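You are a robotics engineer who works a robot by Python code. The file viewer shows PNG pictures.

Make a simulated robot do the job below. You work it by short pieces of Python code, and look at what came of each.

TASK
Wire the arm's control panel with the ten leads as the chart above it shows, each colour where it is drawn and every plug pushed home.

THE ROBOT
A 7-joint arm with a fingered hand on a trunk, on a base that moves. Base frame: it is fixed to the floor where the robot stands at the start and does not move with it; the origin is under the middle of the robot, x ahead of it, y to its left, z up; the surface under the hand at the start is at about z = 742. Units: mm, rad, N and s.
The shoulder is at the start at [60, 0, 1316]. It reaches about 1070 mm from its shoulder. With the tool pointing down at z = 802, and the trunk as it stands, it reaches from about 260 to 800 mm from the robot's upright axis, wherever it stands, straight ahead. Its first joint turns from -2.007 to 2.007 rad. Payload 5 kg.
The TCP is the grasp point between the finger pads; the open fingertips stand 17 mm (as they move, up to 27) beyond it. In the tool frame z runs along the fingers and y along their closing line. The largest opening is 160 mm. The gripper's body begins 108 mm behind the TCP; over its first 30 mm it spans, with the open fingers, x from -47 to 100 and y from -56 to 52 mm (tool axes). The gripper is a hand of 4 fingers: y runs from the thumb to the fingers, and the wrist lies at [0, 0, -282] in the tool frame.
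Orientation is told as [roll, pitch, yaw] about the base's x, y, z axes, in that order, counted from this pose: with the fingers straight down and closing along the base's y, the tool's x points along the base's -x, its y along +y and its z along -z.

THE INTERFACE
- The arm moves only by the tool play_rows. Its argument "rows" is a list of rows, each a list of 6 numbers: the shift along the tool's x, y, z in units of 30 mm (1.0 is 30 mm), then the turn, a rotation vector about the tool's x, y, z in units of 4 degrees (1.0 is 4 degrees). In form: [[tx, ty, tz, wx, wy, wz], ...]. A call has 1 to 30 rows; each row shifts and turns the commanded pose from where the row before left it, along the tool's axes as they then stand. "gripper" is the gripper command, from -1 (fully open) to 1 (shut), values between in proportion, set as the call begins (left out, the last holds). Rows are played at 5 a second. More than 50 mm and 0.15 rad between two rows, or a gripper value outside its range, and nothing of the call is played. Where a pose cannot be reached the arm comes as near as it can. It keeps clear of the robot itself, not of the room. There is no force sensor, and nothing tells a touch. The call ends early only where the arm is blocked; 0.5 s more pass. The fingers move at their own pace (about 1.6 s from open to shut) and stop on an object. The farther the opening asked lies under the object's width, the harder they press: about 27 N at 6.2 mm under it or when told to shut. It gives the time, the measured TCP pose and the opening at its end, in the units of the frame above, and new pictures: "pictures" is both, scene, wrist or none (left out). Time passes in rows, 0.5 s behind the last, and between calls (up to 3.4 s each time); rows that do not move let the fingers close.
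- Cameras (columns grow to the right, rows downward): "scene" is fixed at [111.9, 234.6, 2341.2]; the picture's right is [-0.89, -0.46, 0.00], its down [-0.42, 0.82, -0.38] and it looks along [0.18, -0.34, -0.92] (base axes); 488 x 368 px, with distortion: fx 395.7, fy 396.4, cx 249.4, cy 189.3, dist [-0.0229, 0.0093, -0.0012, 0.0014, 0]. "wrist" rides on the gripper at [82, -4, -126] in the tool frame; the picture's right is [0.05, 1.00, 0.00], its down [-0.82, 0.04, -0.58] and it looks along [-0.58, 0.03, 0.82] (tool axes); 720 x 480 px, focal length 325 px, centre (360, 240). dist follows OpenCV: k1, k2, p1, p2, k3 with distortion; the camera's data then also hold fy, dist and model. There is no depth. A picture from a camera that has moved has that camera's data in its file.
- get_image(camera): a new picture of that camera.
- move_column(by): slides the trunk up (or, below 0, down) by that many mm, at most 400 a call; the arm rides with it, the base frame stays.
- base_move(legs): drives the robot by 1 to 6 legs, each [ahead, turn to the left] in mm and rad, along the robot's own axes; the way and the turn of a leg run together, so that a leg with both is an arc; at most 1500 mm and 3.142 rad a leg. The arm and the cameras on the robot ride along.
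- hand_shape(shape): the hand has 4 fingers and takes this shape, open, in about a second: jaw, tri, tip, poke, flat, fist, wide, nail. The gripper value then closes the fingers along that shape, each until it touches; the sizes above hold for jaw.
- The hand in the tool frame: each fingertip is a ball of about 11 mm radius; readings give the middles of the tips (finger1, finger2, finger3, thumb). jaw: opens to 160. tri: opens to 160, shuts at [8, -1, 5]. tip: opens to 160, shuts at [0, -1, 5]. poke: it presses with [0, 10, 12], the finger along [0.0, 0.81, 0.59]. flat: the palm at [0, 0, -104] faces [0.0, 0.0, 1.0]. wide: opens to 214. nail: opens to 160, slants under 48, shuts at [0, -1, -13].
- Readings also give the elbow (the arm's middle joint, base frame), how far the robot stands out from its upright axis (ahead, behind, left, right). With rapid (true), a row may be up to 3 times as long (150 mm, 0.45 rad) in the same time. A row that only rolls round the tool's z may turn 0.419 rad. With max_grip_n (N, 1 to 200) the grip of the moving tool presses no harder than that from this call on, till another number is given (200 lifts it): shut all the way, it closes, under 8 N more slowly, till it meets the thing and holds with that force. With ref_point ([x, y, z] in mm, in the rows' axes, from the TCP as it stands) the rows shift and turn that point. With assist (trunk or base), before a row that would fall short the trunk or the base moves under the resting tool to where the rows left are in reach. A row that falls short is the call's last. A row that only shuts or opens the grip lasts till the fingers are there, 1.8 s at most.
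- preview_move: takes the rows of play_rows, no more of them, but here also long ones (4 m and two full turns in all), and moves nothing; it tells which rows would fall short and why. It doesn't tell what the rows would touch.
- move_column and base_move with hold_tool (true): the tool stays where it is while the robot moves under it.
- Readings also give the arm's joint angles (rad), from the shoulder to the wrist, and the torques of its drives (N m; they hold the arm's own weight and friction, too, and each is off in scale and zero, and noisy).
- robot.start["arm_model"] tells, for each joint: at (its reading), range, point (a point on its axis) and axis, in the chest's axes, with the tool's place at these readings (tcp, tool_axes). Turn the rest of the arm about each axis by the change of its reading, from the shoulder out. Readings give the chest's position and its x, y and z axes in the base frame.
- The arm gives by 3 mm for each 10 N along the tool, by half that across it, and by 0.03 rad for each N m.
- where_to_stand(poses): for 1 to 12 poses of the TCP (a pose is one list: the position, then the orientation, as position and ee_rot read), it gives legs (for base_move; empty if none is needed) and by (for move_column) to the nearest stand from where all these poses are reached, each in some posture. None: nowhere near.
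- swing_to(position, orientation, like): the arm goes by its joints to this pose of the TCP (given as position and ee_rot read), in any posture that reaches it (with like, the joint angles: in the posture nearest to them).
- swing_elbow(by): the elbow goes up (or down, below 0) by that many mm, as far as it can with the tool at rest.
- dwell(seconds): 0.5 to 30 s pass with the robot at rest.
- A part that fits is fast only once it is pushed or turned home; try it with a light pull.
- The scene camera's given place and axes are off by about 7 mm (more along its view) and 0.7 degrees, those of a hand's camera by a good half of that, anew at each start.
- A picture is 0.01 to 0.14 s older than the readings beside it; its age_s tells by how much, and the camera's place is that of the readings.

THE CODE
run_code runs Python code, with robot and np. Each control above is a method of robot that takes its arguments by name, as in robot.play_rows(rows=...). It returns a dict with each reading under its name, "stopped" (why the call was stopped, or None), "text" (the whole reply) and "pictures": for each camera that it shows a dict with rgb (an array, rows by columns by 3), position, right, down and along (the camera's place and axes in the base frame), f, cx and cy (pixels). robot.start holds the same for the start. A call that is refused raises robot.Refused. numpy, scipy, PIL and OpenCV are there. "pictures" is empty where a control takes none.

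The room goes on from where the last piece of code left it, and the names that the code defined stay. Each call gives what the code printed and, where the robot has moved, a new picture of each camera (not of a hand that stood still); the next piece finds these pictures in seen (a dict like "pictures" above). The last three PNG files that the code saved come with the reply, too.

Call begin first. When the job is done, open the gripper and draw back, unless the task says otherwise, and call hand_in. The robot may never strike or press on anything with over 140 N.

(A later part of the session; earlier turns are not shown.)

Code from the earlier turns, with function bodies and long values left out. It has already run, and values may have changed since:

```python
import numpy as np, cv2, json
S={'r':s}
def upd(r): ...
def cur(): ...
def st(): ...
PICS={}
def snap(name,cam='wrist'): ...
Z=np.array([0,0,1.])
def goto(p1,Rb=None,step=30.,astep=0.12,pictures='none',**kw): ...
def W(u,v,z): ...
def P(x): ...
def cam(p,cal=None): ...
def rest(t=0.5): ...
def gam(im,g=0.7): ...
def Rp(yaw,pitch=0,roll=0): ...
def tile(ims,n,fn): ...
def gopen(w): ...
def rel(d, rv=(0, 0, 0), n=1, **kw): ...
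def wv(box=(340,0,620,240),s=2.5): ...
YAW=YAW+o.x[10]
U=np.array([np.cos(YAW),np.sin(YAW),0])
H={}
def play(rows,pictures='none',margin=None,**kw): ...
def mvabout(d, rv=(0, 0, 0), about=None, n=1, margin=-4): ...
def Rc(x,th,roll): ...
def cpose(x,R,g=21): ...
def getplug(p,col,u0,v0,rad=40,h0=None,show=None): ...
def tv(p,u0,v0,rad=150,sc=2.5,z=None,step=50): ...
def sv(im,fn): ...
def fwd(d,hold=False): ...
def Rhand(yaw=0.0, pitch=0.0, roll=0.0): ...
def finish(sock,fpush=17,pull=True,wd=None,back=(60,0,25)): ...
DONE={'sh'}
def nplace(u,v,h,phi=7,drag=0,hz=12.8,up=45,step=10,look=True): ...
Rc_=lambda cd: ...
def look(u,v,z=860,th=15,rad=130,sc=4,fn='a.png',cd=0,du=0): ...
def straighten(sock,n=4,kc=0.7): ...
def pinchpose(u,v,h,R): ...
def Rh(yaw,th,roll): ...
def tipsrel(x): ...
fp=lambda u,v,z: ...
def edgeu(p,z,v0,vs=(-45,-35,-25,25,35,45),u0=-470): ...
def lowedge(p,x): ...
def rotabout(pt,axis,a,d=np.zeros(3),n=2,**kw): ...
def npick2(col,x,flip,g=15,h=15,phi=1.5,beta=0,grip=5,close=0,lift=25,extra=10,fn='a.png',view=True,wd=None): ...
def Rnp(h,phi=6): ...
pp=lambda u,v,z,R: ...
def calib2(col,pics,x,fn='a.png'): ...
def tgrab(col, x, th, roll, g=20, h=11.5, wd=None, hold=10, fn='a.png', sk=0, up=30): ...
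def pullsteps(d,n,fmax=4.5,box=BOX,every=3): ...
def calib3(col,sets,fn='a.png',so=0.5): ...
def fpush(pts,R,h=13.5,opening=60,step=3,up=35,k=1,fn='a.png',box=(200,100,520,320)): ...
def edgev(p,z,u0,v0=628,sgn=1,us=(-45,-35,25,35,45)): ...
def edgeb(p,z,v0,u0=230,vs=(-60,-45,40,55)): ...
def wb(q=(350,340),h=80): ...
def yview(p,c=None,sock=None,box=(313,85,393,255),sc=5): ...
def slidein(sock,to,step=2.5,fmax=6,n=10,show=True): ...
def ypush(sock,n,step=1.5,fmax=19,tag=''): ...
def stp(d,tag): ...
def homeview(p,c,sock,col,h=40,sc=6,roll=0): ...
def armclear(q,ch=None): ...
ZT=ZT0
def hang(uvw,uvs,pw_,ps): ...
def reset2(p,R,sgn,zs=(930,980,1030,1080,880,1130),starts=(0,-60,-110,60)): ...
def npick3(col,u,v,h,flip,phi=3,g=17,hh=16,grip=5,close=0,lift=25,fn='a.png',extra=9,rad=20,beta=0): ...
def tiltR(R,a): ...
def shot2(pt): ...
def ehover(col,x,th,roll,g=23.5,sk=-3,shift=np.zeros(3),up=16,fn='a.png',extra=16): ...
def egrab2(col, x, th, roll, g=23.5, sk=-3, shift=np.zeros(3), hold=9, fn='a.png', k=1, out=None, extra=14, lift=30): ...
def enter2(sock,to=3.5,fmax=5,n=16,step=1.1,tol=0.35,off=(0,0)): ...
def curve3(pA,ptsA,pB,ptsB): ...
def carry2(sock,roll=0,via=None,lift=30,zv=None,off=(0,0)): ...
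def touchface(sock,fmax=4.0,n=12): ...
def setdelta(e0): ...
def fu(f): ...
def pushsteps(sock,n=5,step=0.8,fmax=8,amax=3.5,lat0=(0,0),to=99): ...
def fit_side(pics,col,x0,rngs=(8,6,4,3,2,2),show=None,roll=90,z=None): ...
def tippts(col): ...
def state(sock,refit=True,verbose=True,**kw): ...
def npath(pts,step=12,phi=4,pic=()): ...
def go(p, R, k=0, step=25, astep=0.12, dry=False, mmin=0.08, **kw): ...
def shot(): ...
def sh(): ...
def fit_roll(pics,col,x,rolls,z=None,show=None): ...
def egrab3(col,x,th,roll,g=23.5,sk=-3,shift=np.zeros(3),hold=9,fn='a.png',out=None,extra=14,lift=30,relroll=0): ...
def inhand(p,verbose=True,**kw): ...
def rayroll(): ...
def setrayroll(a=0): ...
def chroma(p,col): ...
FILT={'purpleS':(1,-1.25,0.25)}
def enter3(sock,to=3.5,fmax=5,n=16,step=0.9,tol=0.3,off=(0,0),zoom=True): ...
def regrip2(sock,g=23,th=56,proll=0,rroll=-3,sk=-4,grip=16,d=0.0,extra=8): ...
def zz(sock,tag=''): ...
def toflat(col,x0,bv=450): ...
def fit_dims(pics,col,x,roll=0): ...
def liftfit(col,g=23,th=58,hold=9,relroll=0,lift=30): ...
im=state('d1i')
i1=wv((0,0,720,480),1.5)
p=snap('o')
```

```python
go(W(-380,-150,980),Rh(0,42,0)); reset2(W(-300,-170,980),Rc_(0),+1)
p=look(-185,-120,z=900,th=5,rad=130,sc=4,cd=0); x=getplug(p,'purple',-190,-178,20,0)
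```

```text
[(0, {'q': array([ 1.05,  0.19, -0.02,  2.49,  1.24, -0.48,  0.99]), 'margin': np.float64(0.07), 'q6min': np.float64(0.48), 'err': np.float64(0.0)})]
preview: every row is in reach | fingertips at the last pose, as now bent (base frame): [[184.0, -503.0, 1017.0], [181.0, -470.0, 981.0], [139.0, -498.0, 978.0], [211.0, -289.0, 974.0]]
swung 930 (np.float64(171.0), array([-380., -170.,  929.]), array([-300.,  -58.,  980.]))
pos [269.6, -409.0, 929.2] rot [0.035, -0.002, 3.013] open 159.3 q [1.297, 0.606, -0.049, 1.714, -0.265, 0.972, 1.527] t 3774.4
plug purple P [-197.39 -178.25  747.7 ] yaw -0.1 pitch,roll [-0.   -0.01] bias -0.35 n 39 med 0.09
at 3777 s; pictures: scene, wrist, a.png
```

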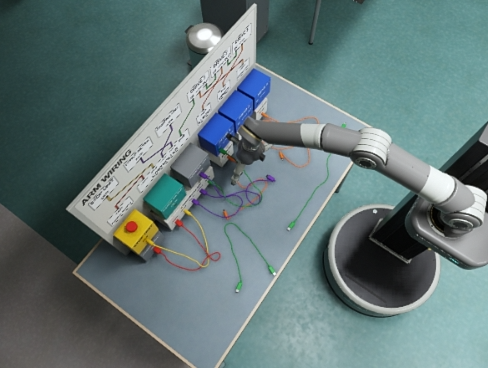

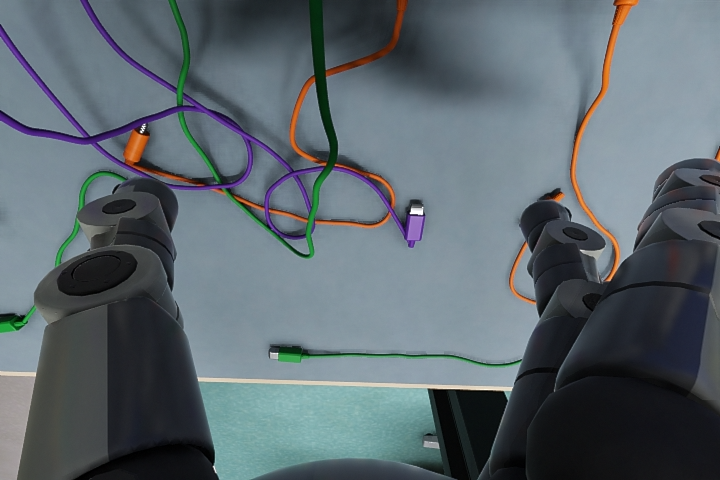

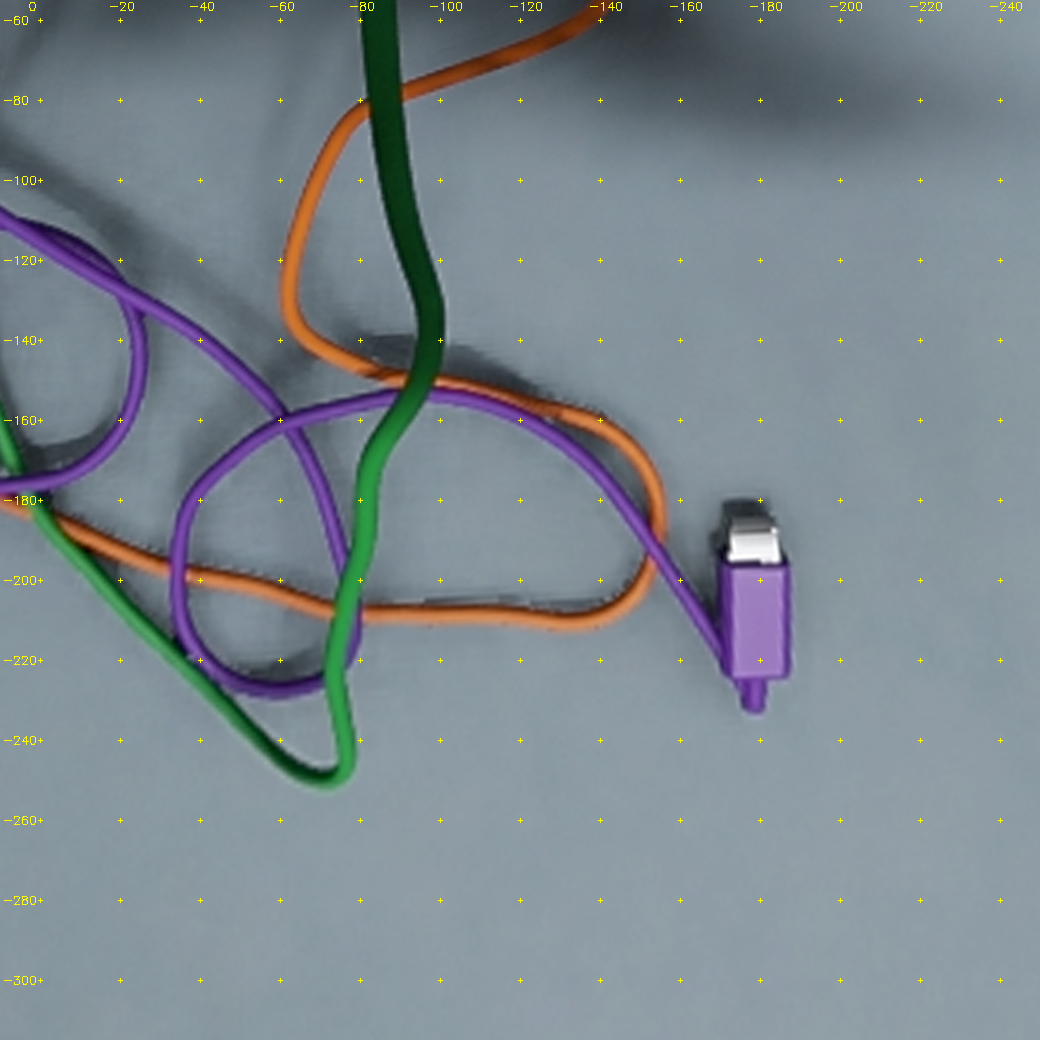

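```python
x=npick3('purple',-197.4,-178.2,0,1,hh=16.5,g=11,extra=8)
```

```text
plug purple P [-191.92 -176.98  747.7 ] yaw 0.2 pitch,roll [0.   0.01] bias 0.5 n 68 med 0.08
plug purple P [-190.22 -177.09  747.7 ] yaw -0.0 pitch,roll [ 0.01 -0.01] bias 0.46 n 75 med 0.07
down [26.1 17.7 23.2 17.7] [-1.5  0.8  3.9]
held 12.9 [[29.7, 99.9, 1.7], [0.1, 18.7, -12.5], [-29.6, 100.6, 1.7], [-0.5, -14.6, -14.2]]
at 3792 s; pictures: scene, wrist, a.png
```

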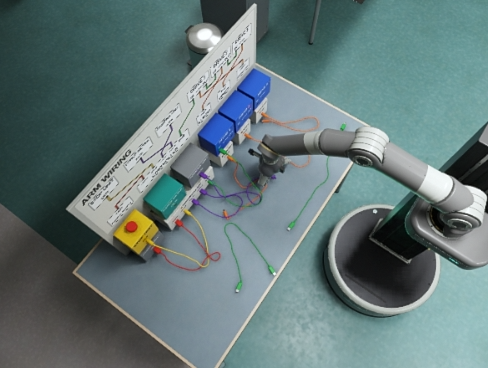

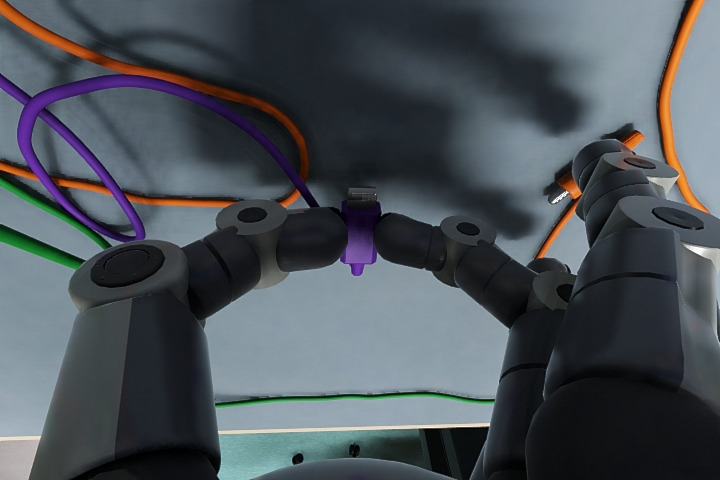

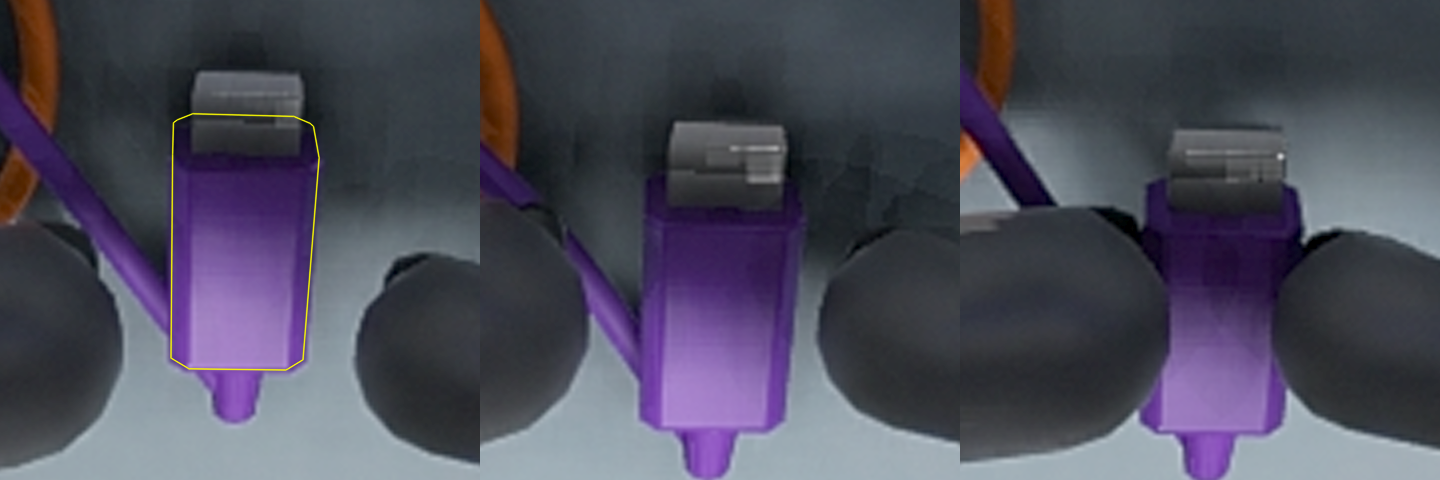

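```python
ims=[]; BX=(195,135,315,285)
npath([(-245,-205,50,10),(-300,-210,75,45),(-365,-175,90,80)],pic=(0,1,2)); tile(ims,3,'a.png'); st()
```

```text
opening 12.8 z 779
 opening 12.8 z 804
 opening 12.8 z 818
pos [204.2, -406.2, 818.0] rot [0.067, 0.0, -1.876] open 12.8 q [1.539, 0.684, 0.257, 2.009, -0.581, 0.508, 0.656] t 3797.1
at 3797 s; pictures: scene, wrist, a.png
```

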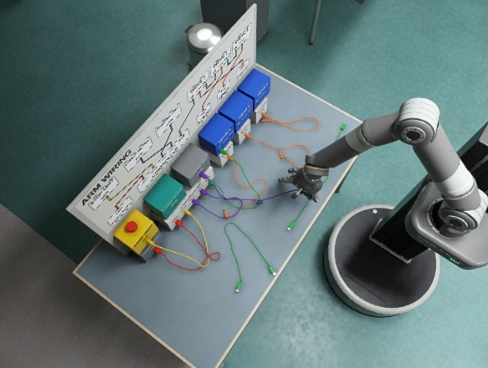

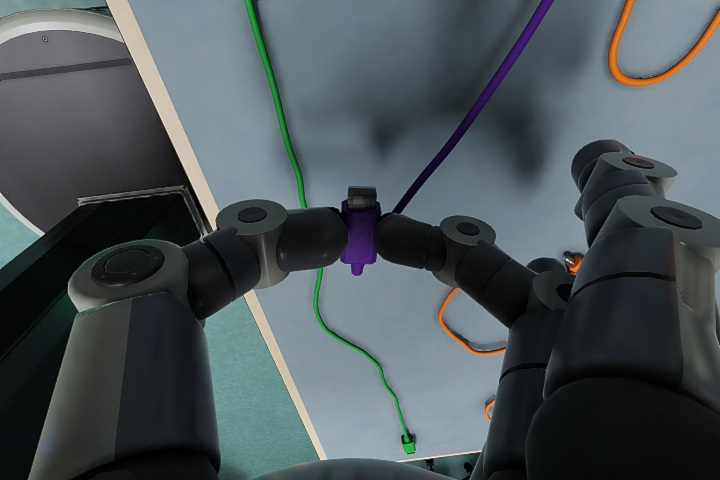

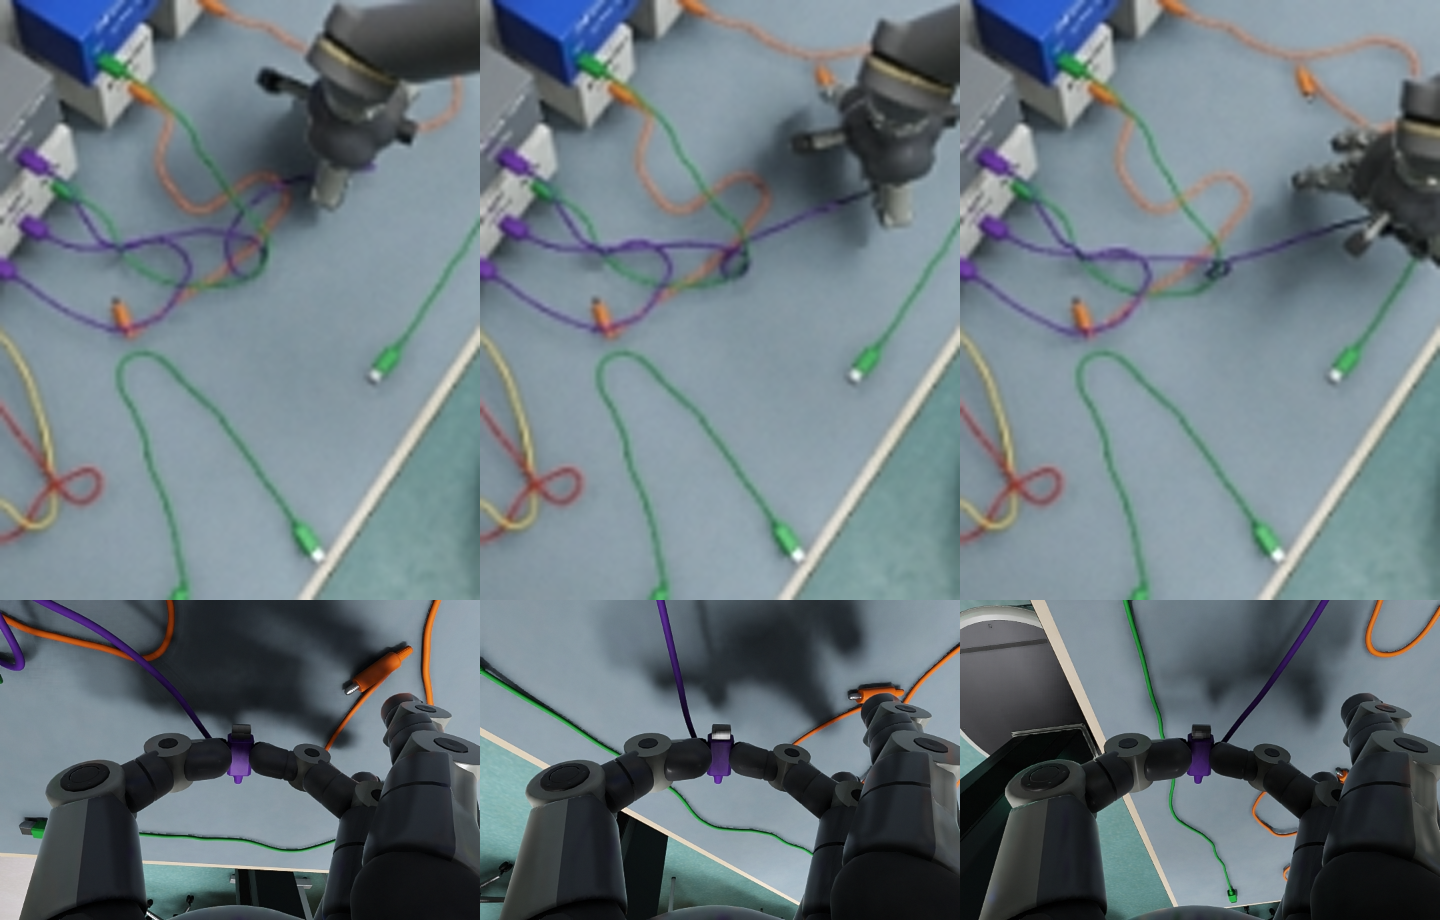

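```python
ims=[]
npath([(-370,-140,120,120),(-375,-130,140,170),(-375,-130,140,205)],pic=(2,)); rest(); p=snap('o'); sv(gam(wv((200,200,520,480),4),0.8),'a.png'); st()
```

```text
opening 12.8 z 847
 opening 12.8 z 870
 opening 12.8 z 869
pos [197.3, -360.1, 869.2] rot [0.072, 0.001, 0.301] open 12.8 q [1.719, 0.661, 0.532, 1.951, -0.611, 0.757, -1.595] t 3804.7
at 3805 s; pictures: scene, wrist, a.png
```

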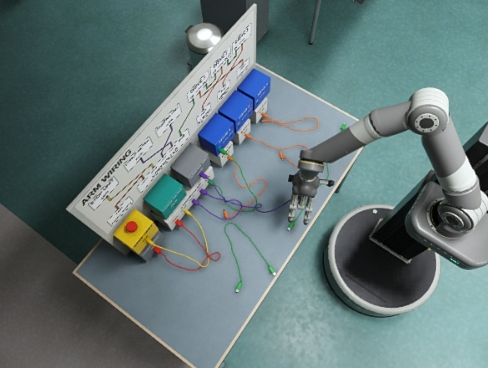

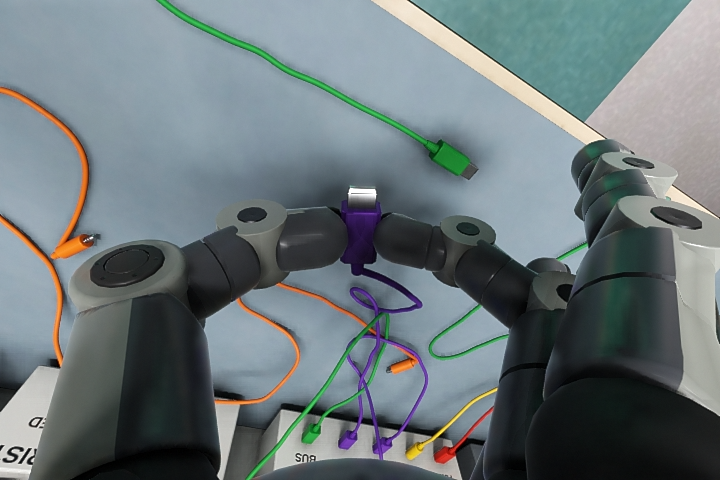

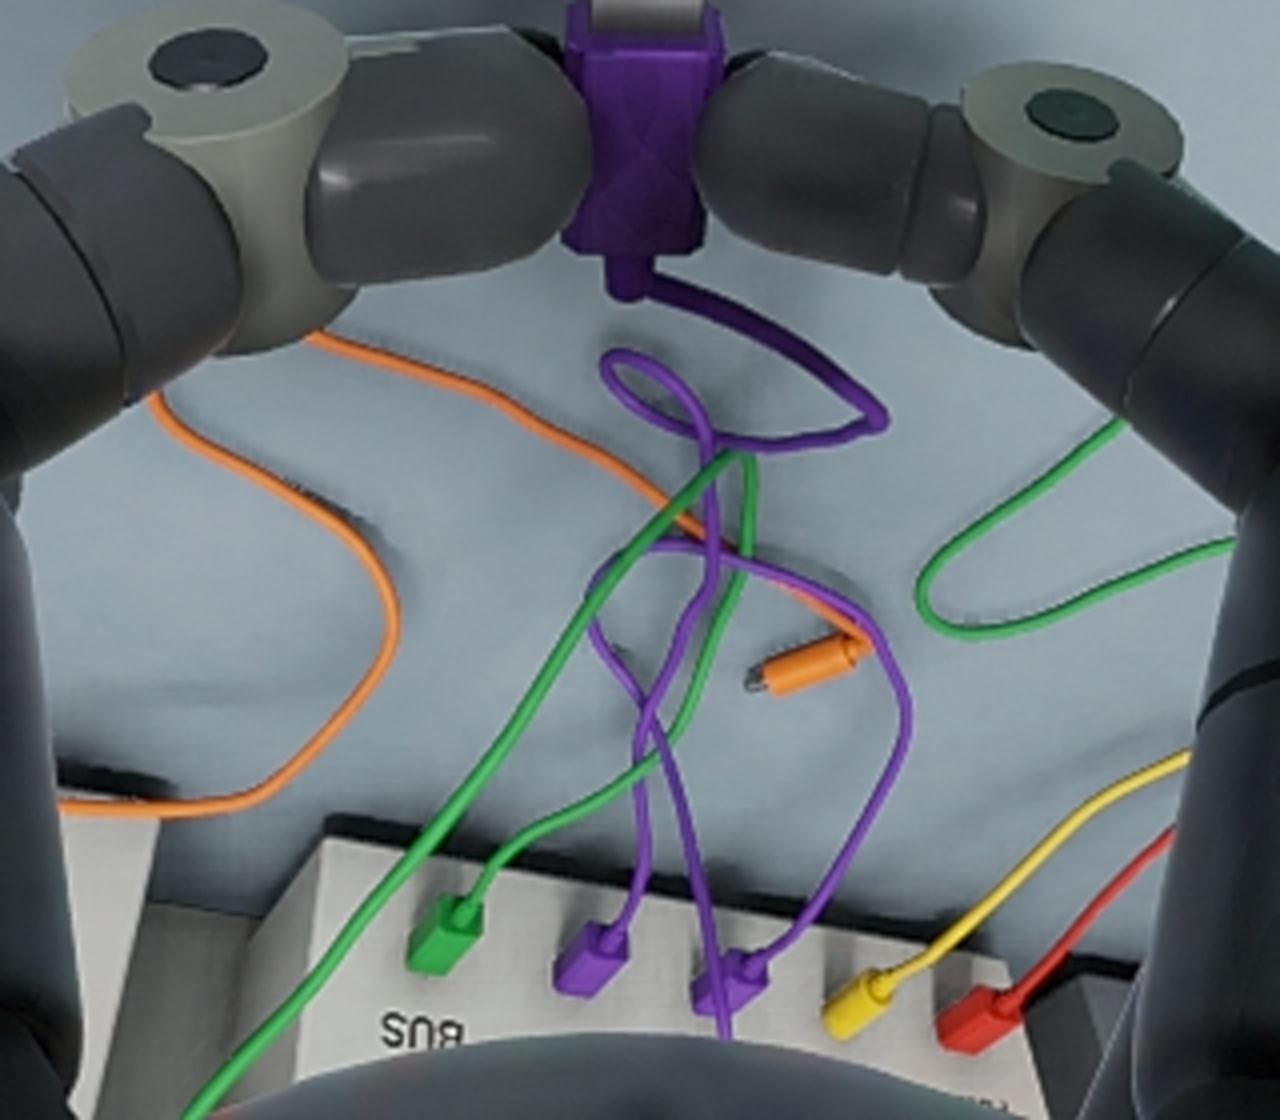

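```python
ims=[]
npath([(-385,-150,100,140),(-400,-190,80,110),(-415,-225,70,110),(-425,-245,70,110)],pic=(1,2,3)); tile(ims,3,'a.png'); st()
```

```text
opening 12.8 z 828
 opening 12.8 z 811
 opening 12.8 z 799
 opening 12.8 z 797
pos [134.1, -467.1, 797.1] rot [0.069, 0.004, -1.352] open 12.8 q [1.536, 0.628, 0.061, 2.22, -0.112, 0.265, -0.309] t 3812.4
at 3812 s; pictures: scene, wrist, a.png
```

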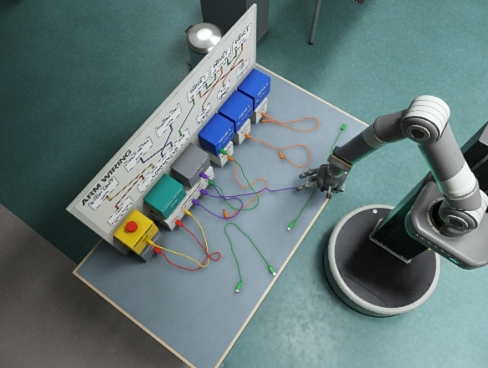

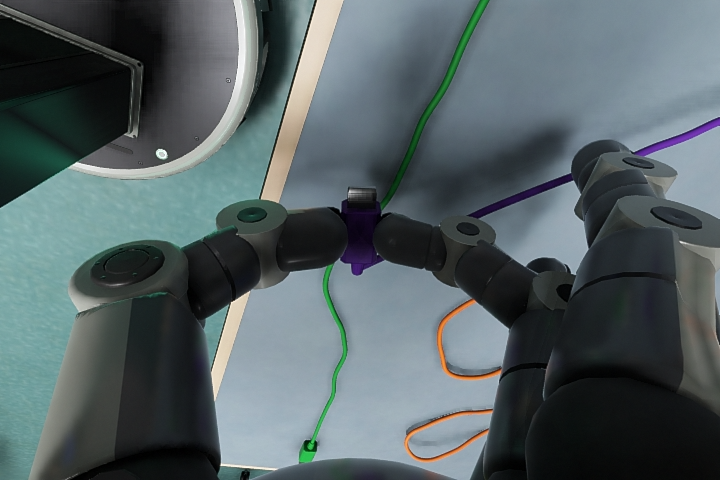

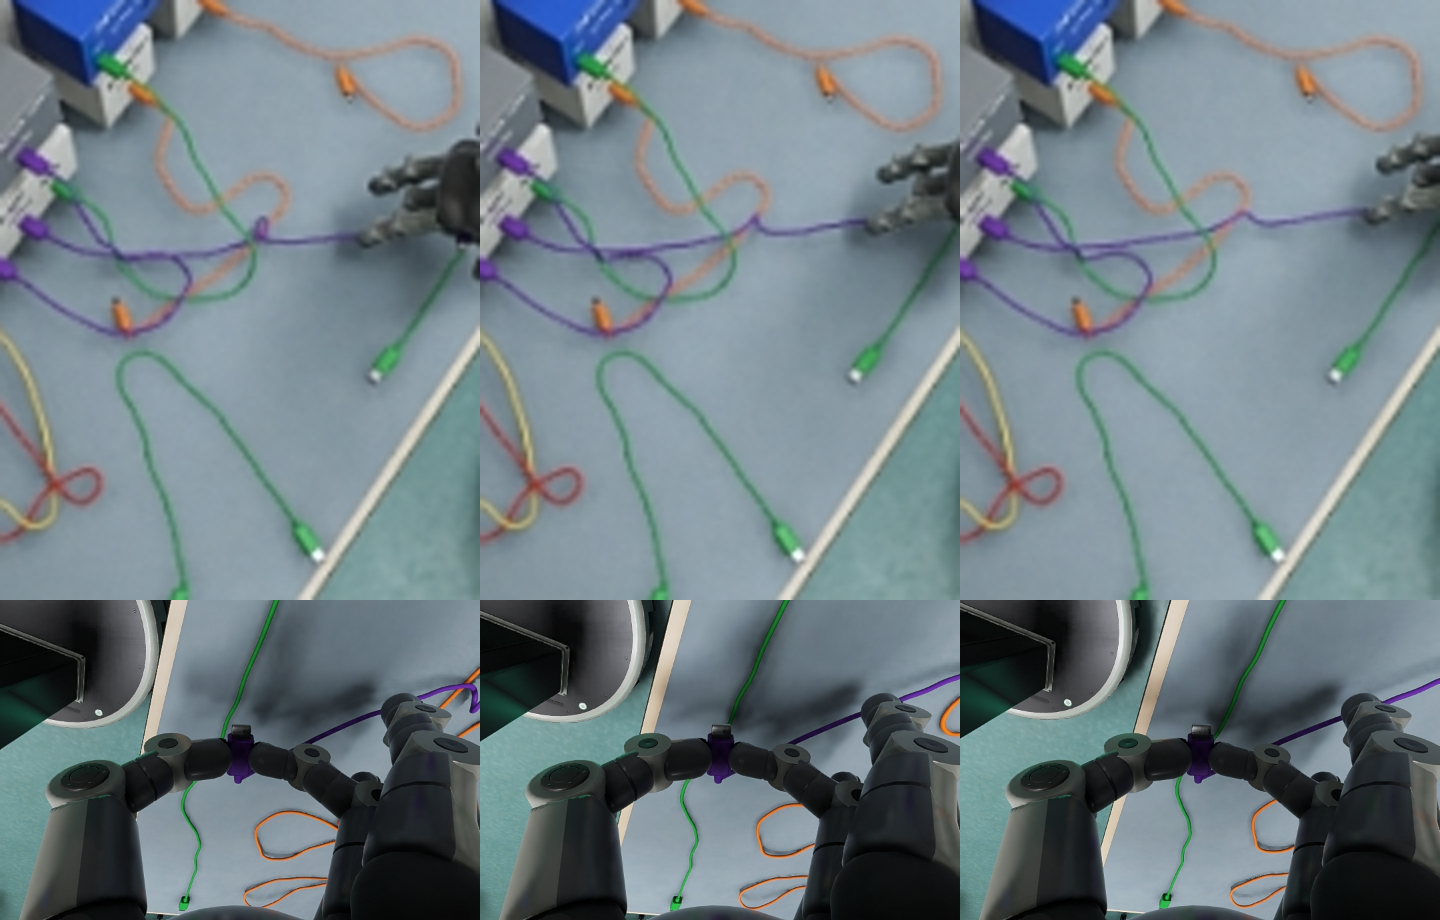

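```python
ims=[]; BX=(195,150,315,300)
npath([(-440,-190,120,110),(-470,-70,130,100),(-480,40,120,90),(-470,105,80,85),(-459,97,40,82)],pic=(2,3,4)); tile(ims,3,'a.png'); st()
```

```text
opening 12.8 z 849
 opening 12.8 z 858
 opening 12.8 z 848
 opening 12.8 z 812
 opening 12.8 z 768
pos [148.3, -123.1, 767.8] rot [0.069, 0.004, -1.842] open 12.8 q [0.644, 0.859, -0.145, 1.805, 0.0, 0.517, 0.705] t 3822.8
at 3823 s; pictures: scene, wrist, a.png
```

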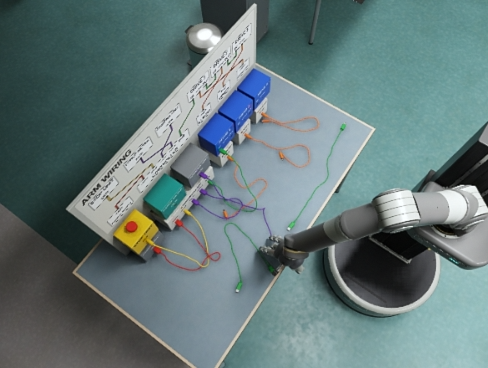

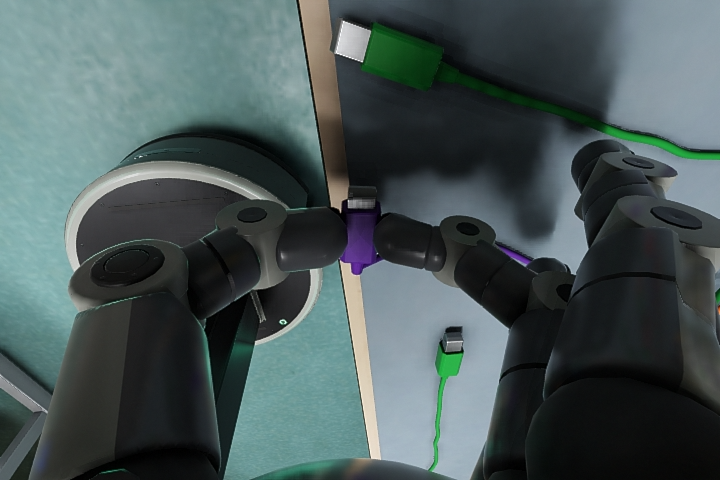

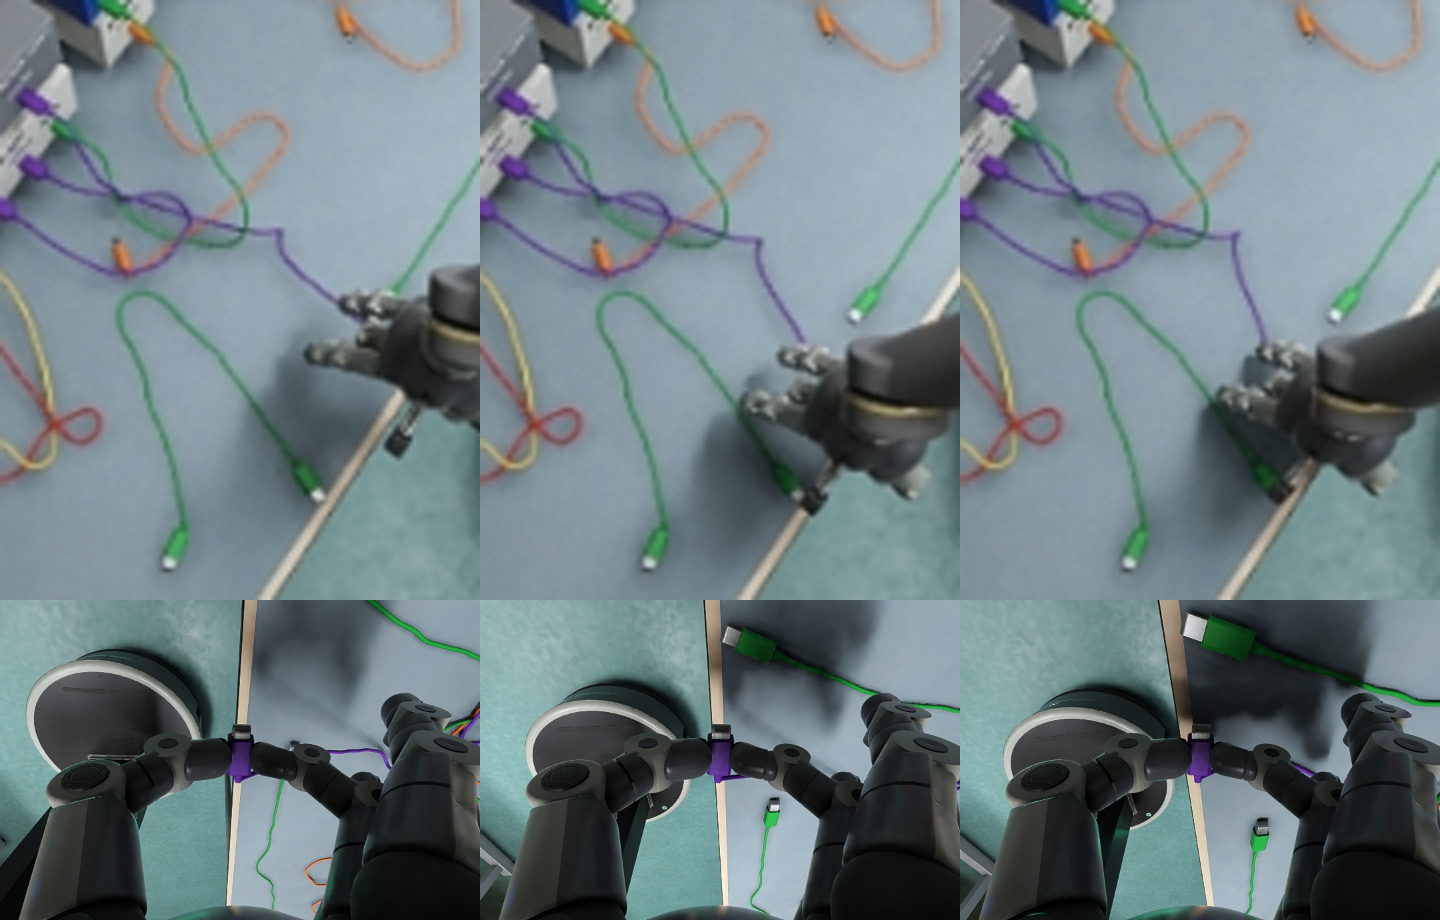

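```python
npath([(-468,105,35,105)])
x=nplace(-463.5,100,92,phi=7,hz=16); print(P(x[:3]),np.degrees(x[3]-YAW))
```

```text
opening 12.8 z 763
tips [15.6 19.9 15.6 17.5] [-0.3 -0.8  3.5]
plug purple P [-463.56  109.29  747.7 ] yaw 94.4 pitch,roll [-0.01 -0.  ] bias 1.18 n 65 med 0.12
[-463.56  109.29  747.7 ] 94.44255170248815
at 3830 s; pictures: scene, wrist, b.png
```

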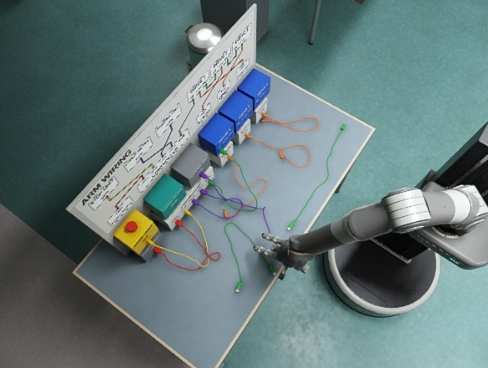

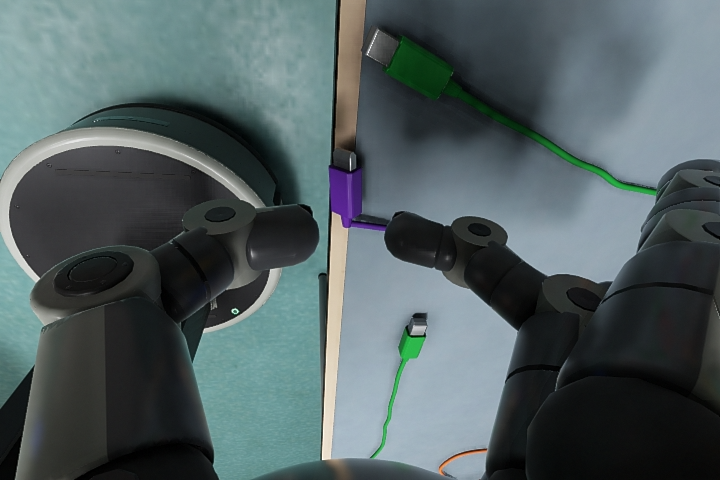

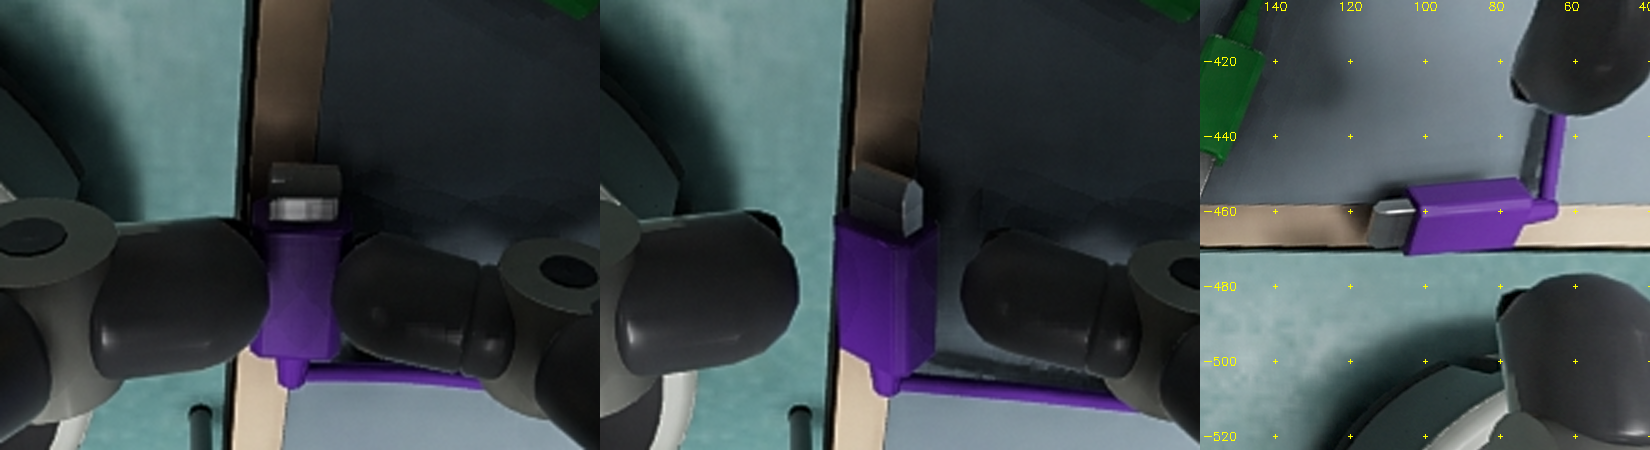

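```python
x0=x.copy(); pl=PICS['pl']; goto(cur()[0]+Z*130,cur()[1]); upd(robot.hand_shape(shape='tip'))
Rq=Rc(x0,58,-25); reset2(cpose(x0,Rq,23),Rq,-1); play([[0]*6]*2,gripper=gopen(32),max_grip_n=3)
go(cpose(x0,Rq,23)+Z*55,Rq,step=20); rest(); p=snap('eh')
x0[2]=ZT+8.5; x=fit_roll([pl,p],'purple',x0,(-25,-35,-45,-55),show='a.png')
```

```text
swung 980 (np.float64(149.0), array([-464.,   59.,  909.]), array([-349.,   99.,  980.]))
pos [138.8, -137.6, 979.8] rot [0.78, 0.879, -1.034] open 160.0 q [1.227, 0.48, 0.028, 2.409, -0.808, -1.127, 1.597] t 3836.6
-25 [-463.4  108.2  748.2] 94.4 [ -2. -40.] 125 0.11
-35 [-463.4  108.2  748.2] 94.3 [ -2. -40.] 126 0.11
-45 [-463.4  108.2  748.2] 94.3 [ -2. -41.] 127 0.12
-55 [-463.4  108.2  748.2] 94.3 [ -2. -41.] 126 0.11
at 3843 s; pictures: scene, wrist, a.png
```

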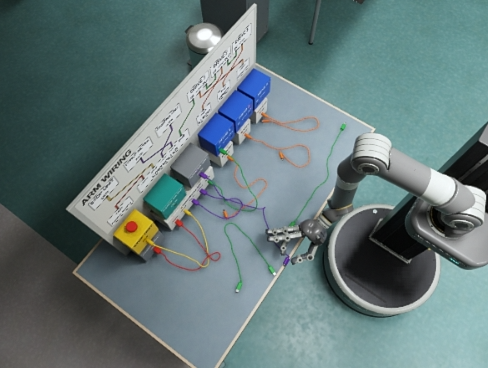

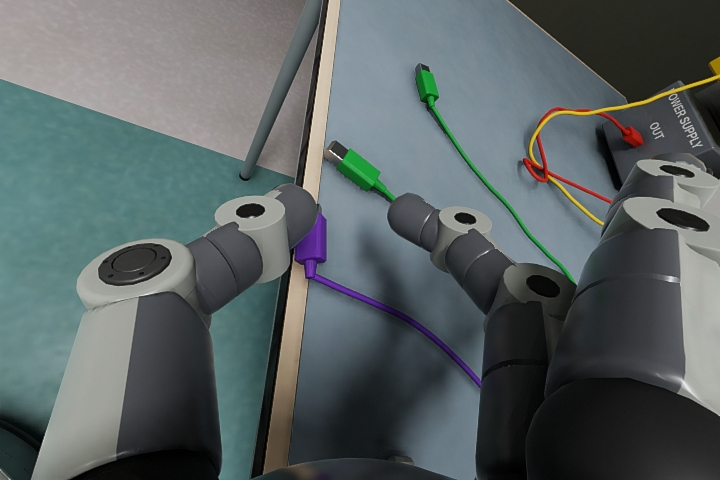

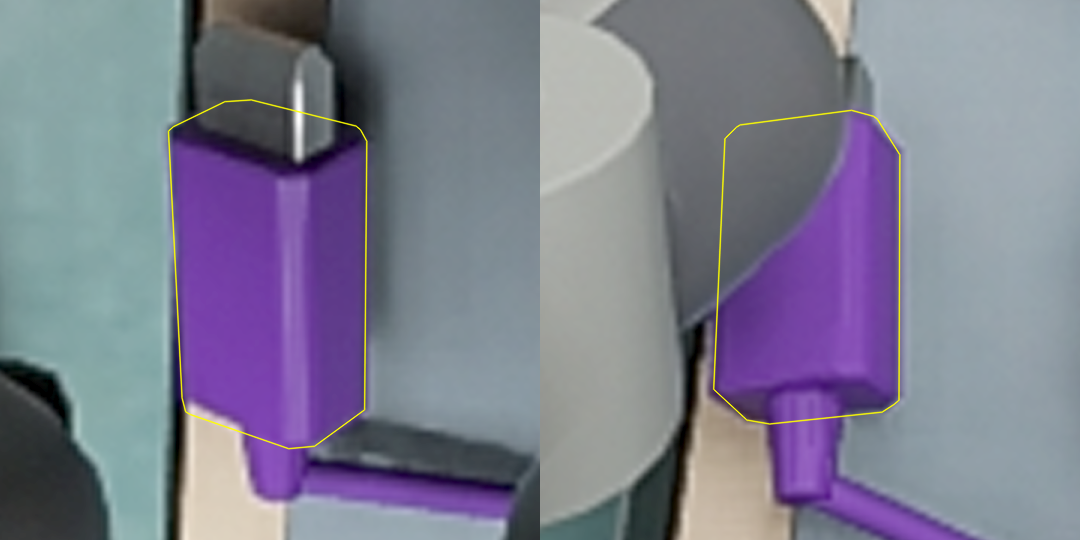

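```python
Rq=Rc(np.r_[x[:4],0,0],58,-24); upv=Rp(x[3],0,np.radians(-20))[:,2]
goto(cpose(x,Rq,24)+upv*28,Rq,12); rest(); p=snap('eh2'); x=fit_roll([pl,p],'purple',x,(-40,),show='b.png')
c_0=cam(p)[0]; d=x[:3]-c_0; xs=x.copy(); xs[:3]=c_0+d*(ZT+8.2-c_0[2])/d[2]; xs[4]=0; print(P(xs[:3]),edgeu(p,ZT,P(x[:3])[1],vs=(30,40,50,-75,-85)))
H['kw']={}
egrab3('purple',xs,58,-24,g=23.5,sk=-3,shift=-U*2,extra=14,hold=9,relroll=0)
```

```text
-40 [-463.5  108.6  747. ] 94.3 [ -3. -44.] 158 0.24
[-464.83  106.68  749.9 ] [-470.9 -471.  -470.8 -470.7 -470.6]
tips [95.3 19.7 46.5 -2.9] [ 0.4  0.6 -0.1]
14.5 [0.1, 18.8, 6.1] [0.4, -18.4, 3.4] [16.7  2.1] [0.  0.4 0.7]
14.3 [[30.0, 93.6, 4.2], [0.1, 16.2, 5.9], [-30.2, 95.0, 4.7], [-0.5, -19.1, 4.0]]
[(0.25, np.float64(22.3)), (0.25, np.float64(22.3)), (0.25, np.float64(22.5)), (0.25, np.float64(22.5))]
   in hand: g 22.4 d 0.7 th 62.0 skew -5.7 y -0.6 [139, 90, -0.04, 0.14]
at 3855 s; pictures: scene, wrist, b.png, a.png
```

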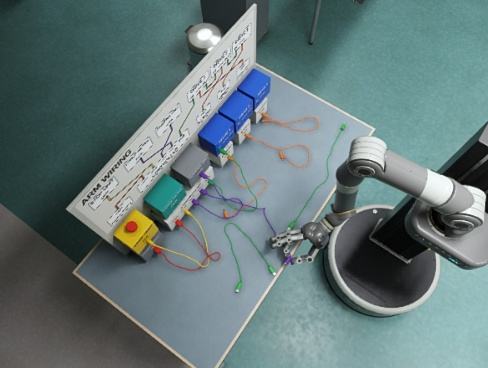

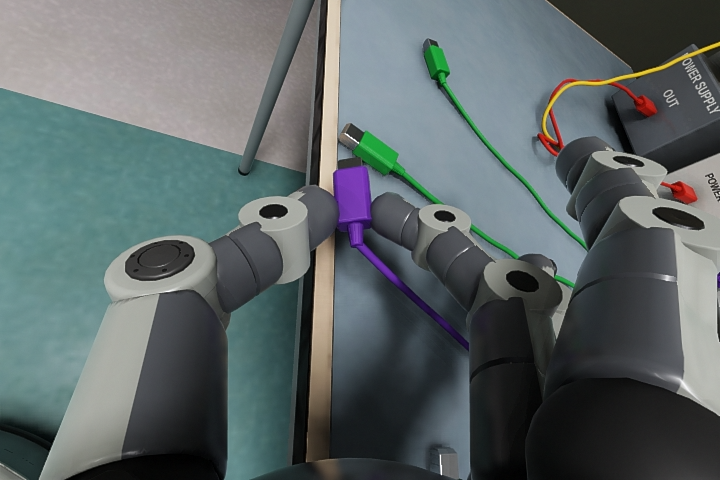

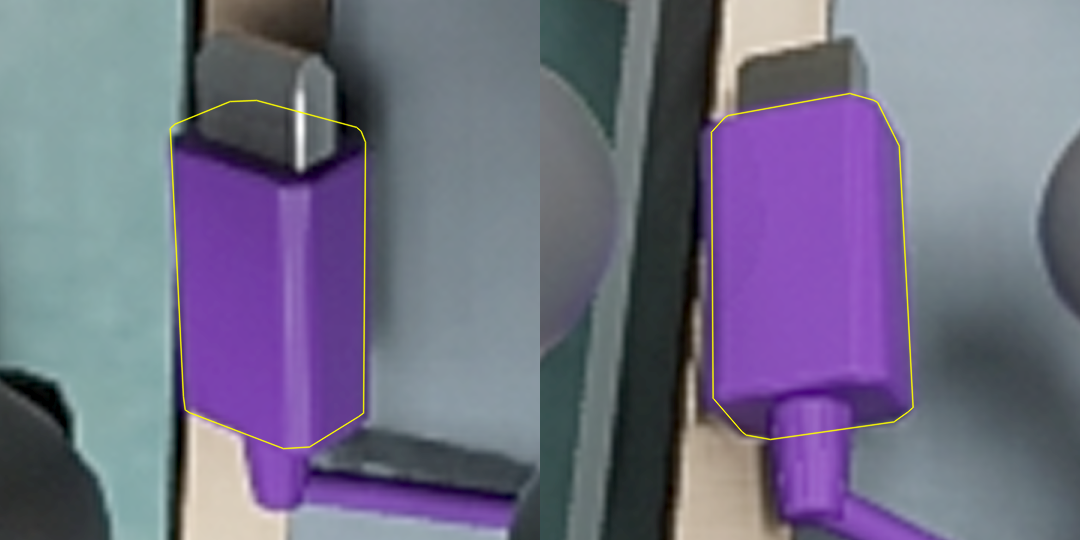

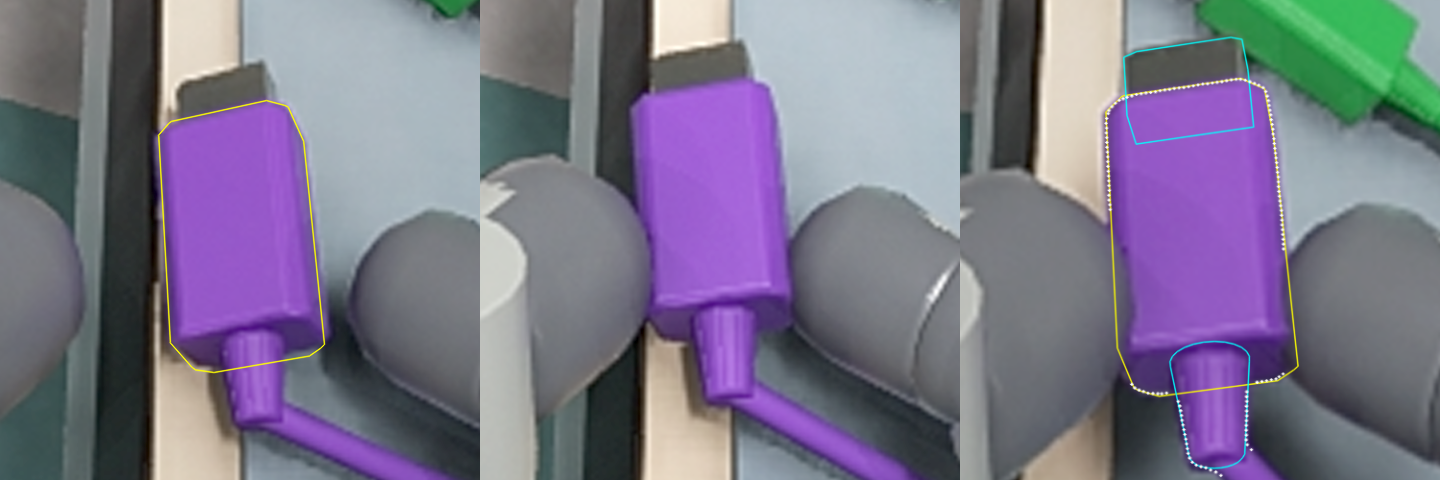

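```python
rel(Z*50+U*30,n=6)
go(W(-370,110,890),Rhand(yaw=60),step=15,astep=0.08)
fwd(250,hold=True); print(S['r']['opening'])
FILT['purple']=(0,-1,1)
im=carry2('force',via=[(-300,170,930,25)],zv=950,off=(0,7),lift=5); sv(im,'a.png')
```

```text
base [-851.18  -89.51] 88.8 None []
14.3
   in hand: g 22.5 d 0.6 th 61.1 skew -5.4 y -0.6 [133, 88, -0.04, 0.16]
pos [557.4, -84.7, 920.1] rot [-0.361, 1.015, 2.601] open 14.8 q [1.157, 0.916, -0.017, 1.614, 0.845, -0.595, 1.518] t 3873.8
tip [-22.78   0.13   5.38] roll,up,left [-0.1 -0.2  1.9] idle -38.0 k 51 | g 22.8 d 0.8 th 61.5 skew -7.3 y 0.5 [141, 89, -0.11, 0.14]
tip [-4.68  0.01  6.74] roll,up,left [-1.6 -0.4  0.1] idle -23.0 k 36 | g 22.9 d 0.7 th 61.6 skew -7.3 y 0.5 [141, 89, -0.08, 0.22]
tip [-4.93 -0.76  7.08] roll,up,left [-0.2 -0.3 -0.7] idle -23.6 k 35 | g 23.0 d 0.6 th 62.0 skew -6.5 y 0.2 [140, 89, -0.07, 0.19]
at 3875 s; pictures: scene, wrist, a.png
```

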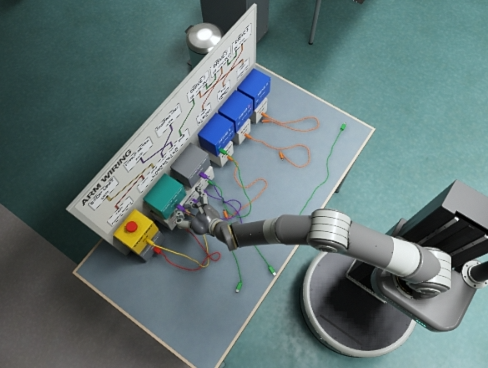

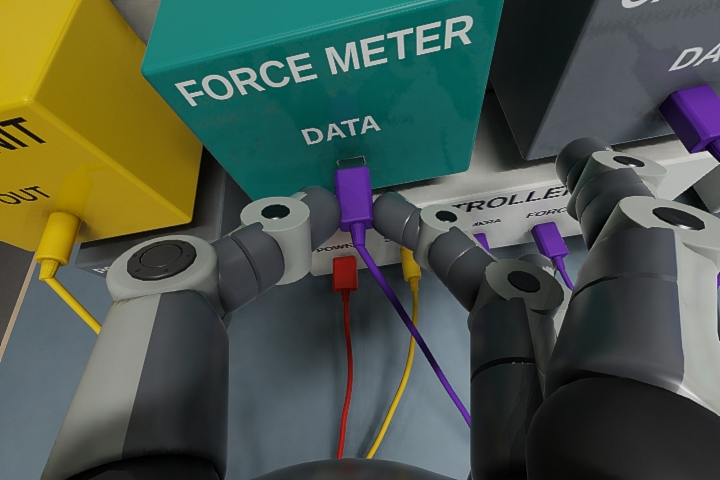

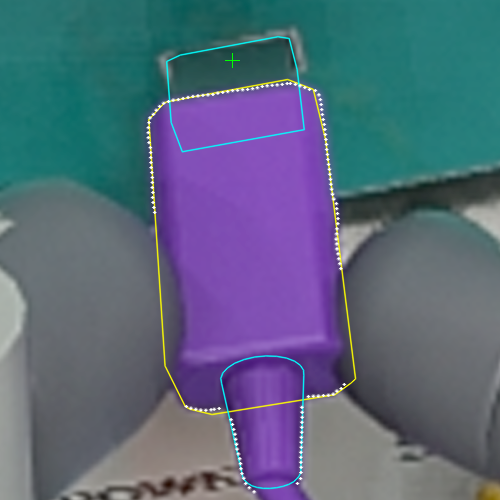

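```python
im=touchface('force',fmax=3); sv(im,'a.png'); print(S['r']['opening'],S['r']['fingertips'])
```

```text
dep 2.2 e [-3.3 -0.   7.4] ang [-0.3  0.7 -1.1] idle -22 F [-2.3 -0.5  1.3] | g 22.9 d 0.9 th 61.0 skew -6.3 y 0.1 [142, 8 0.17
 dep 3.3 e [-2.5 -0.3  7.7] ang [-0.6  1.6 -1.2] idle -21 F [-2.1 -0.3  1.2] | g 22.9 d 1.0 th 60.1 skew -6.4 y 0.1 [141, 8 0.15
 dep 3.3 e [-2.3 -0.   7.6] ang [-0.8  1.6 -1.2] idle -21 F [-1.2  0.   0.7] | g 22.8 d 1.0 th 60.0 skew -6.4 y 0.1 [141, 8 0.15
 dep 3.7 e [-1.6  0.1  7.4] ang [-1.1  2.4 -1. ] idle -20 F [-0.8  0.5 -0.5] | g 22.7 d 1.1 th 59.2 skew -6.8 y 0.1 [141, 8 0.16
14.1 [[30.0, 93.6, 4.2], [0.3, 17.5, 5.3], [-30.2, 95.0, 4.7], [0.0, -17.5, 3.4]]
at 3878 s; pictures: scene, wrist, a.png
```

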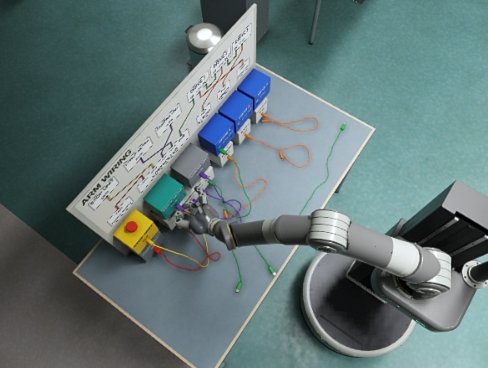

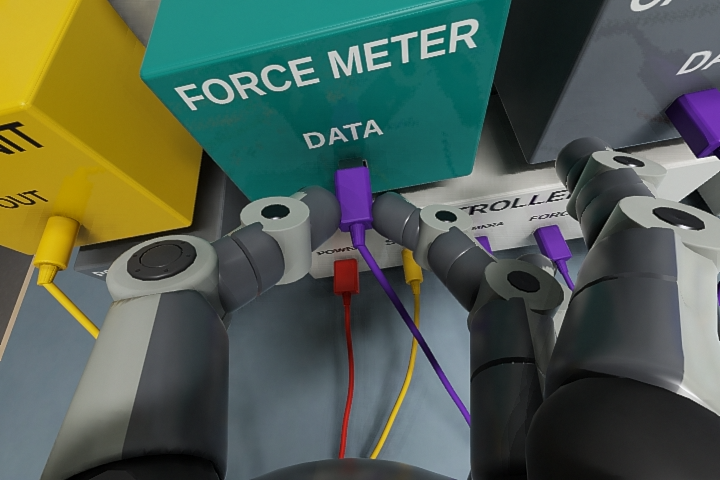

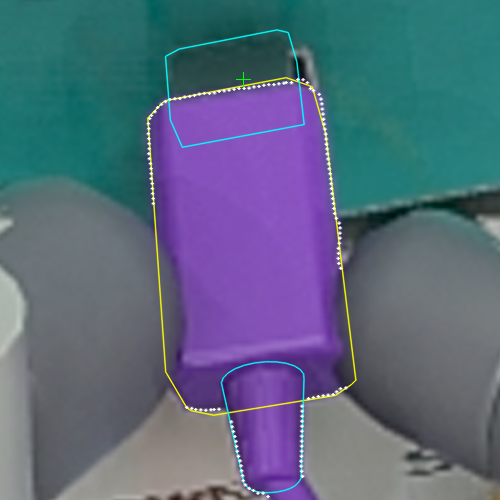

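```python
im=touchface('force',fmax=3,n=4); sv(im,'a.png'); print(S['r']['opening'],S['r']['fingertips'])
```

```text
dep 3.8 e [-1.7  0.1  7.5] ang [-1.   1.6 -0.8] idle -20 F [-4.9 -0.9  1.5] | g 22.6 d 1.0 th 60.1 skew -6.7 y 0.1 [141, 8 0.17
 dep 3.9 e [-1.5  0.1  7.5] ang [-1.   2.2 -0.8] idle -20 F [-3.5 -0.1 -0.5] | g 22.5 d 1.1 th 59.5 skew -6.9 y 0.2 [141, 8 0.17
 dep 3.8 e [-1.4  0.1  7.2] ang [-0.8  1.4 -0.2] idle -19 F [-4.9 -0.6  0.3] | g 22.2 d 1.1 th 60.3 skew -7.3 y 0.3 [138, 8 0.17
14.5 [[30.0, 93.6, 4.2], [0.3, 17.5, 5.3], [-30.2, 95.0, 4.7], [0.4, -17.1, 3.4]]
at 3879 s; pictures: scene, wrist, a.png
```

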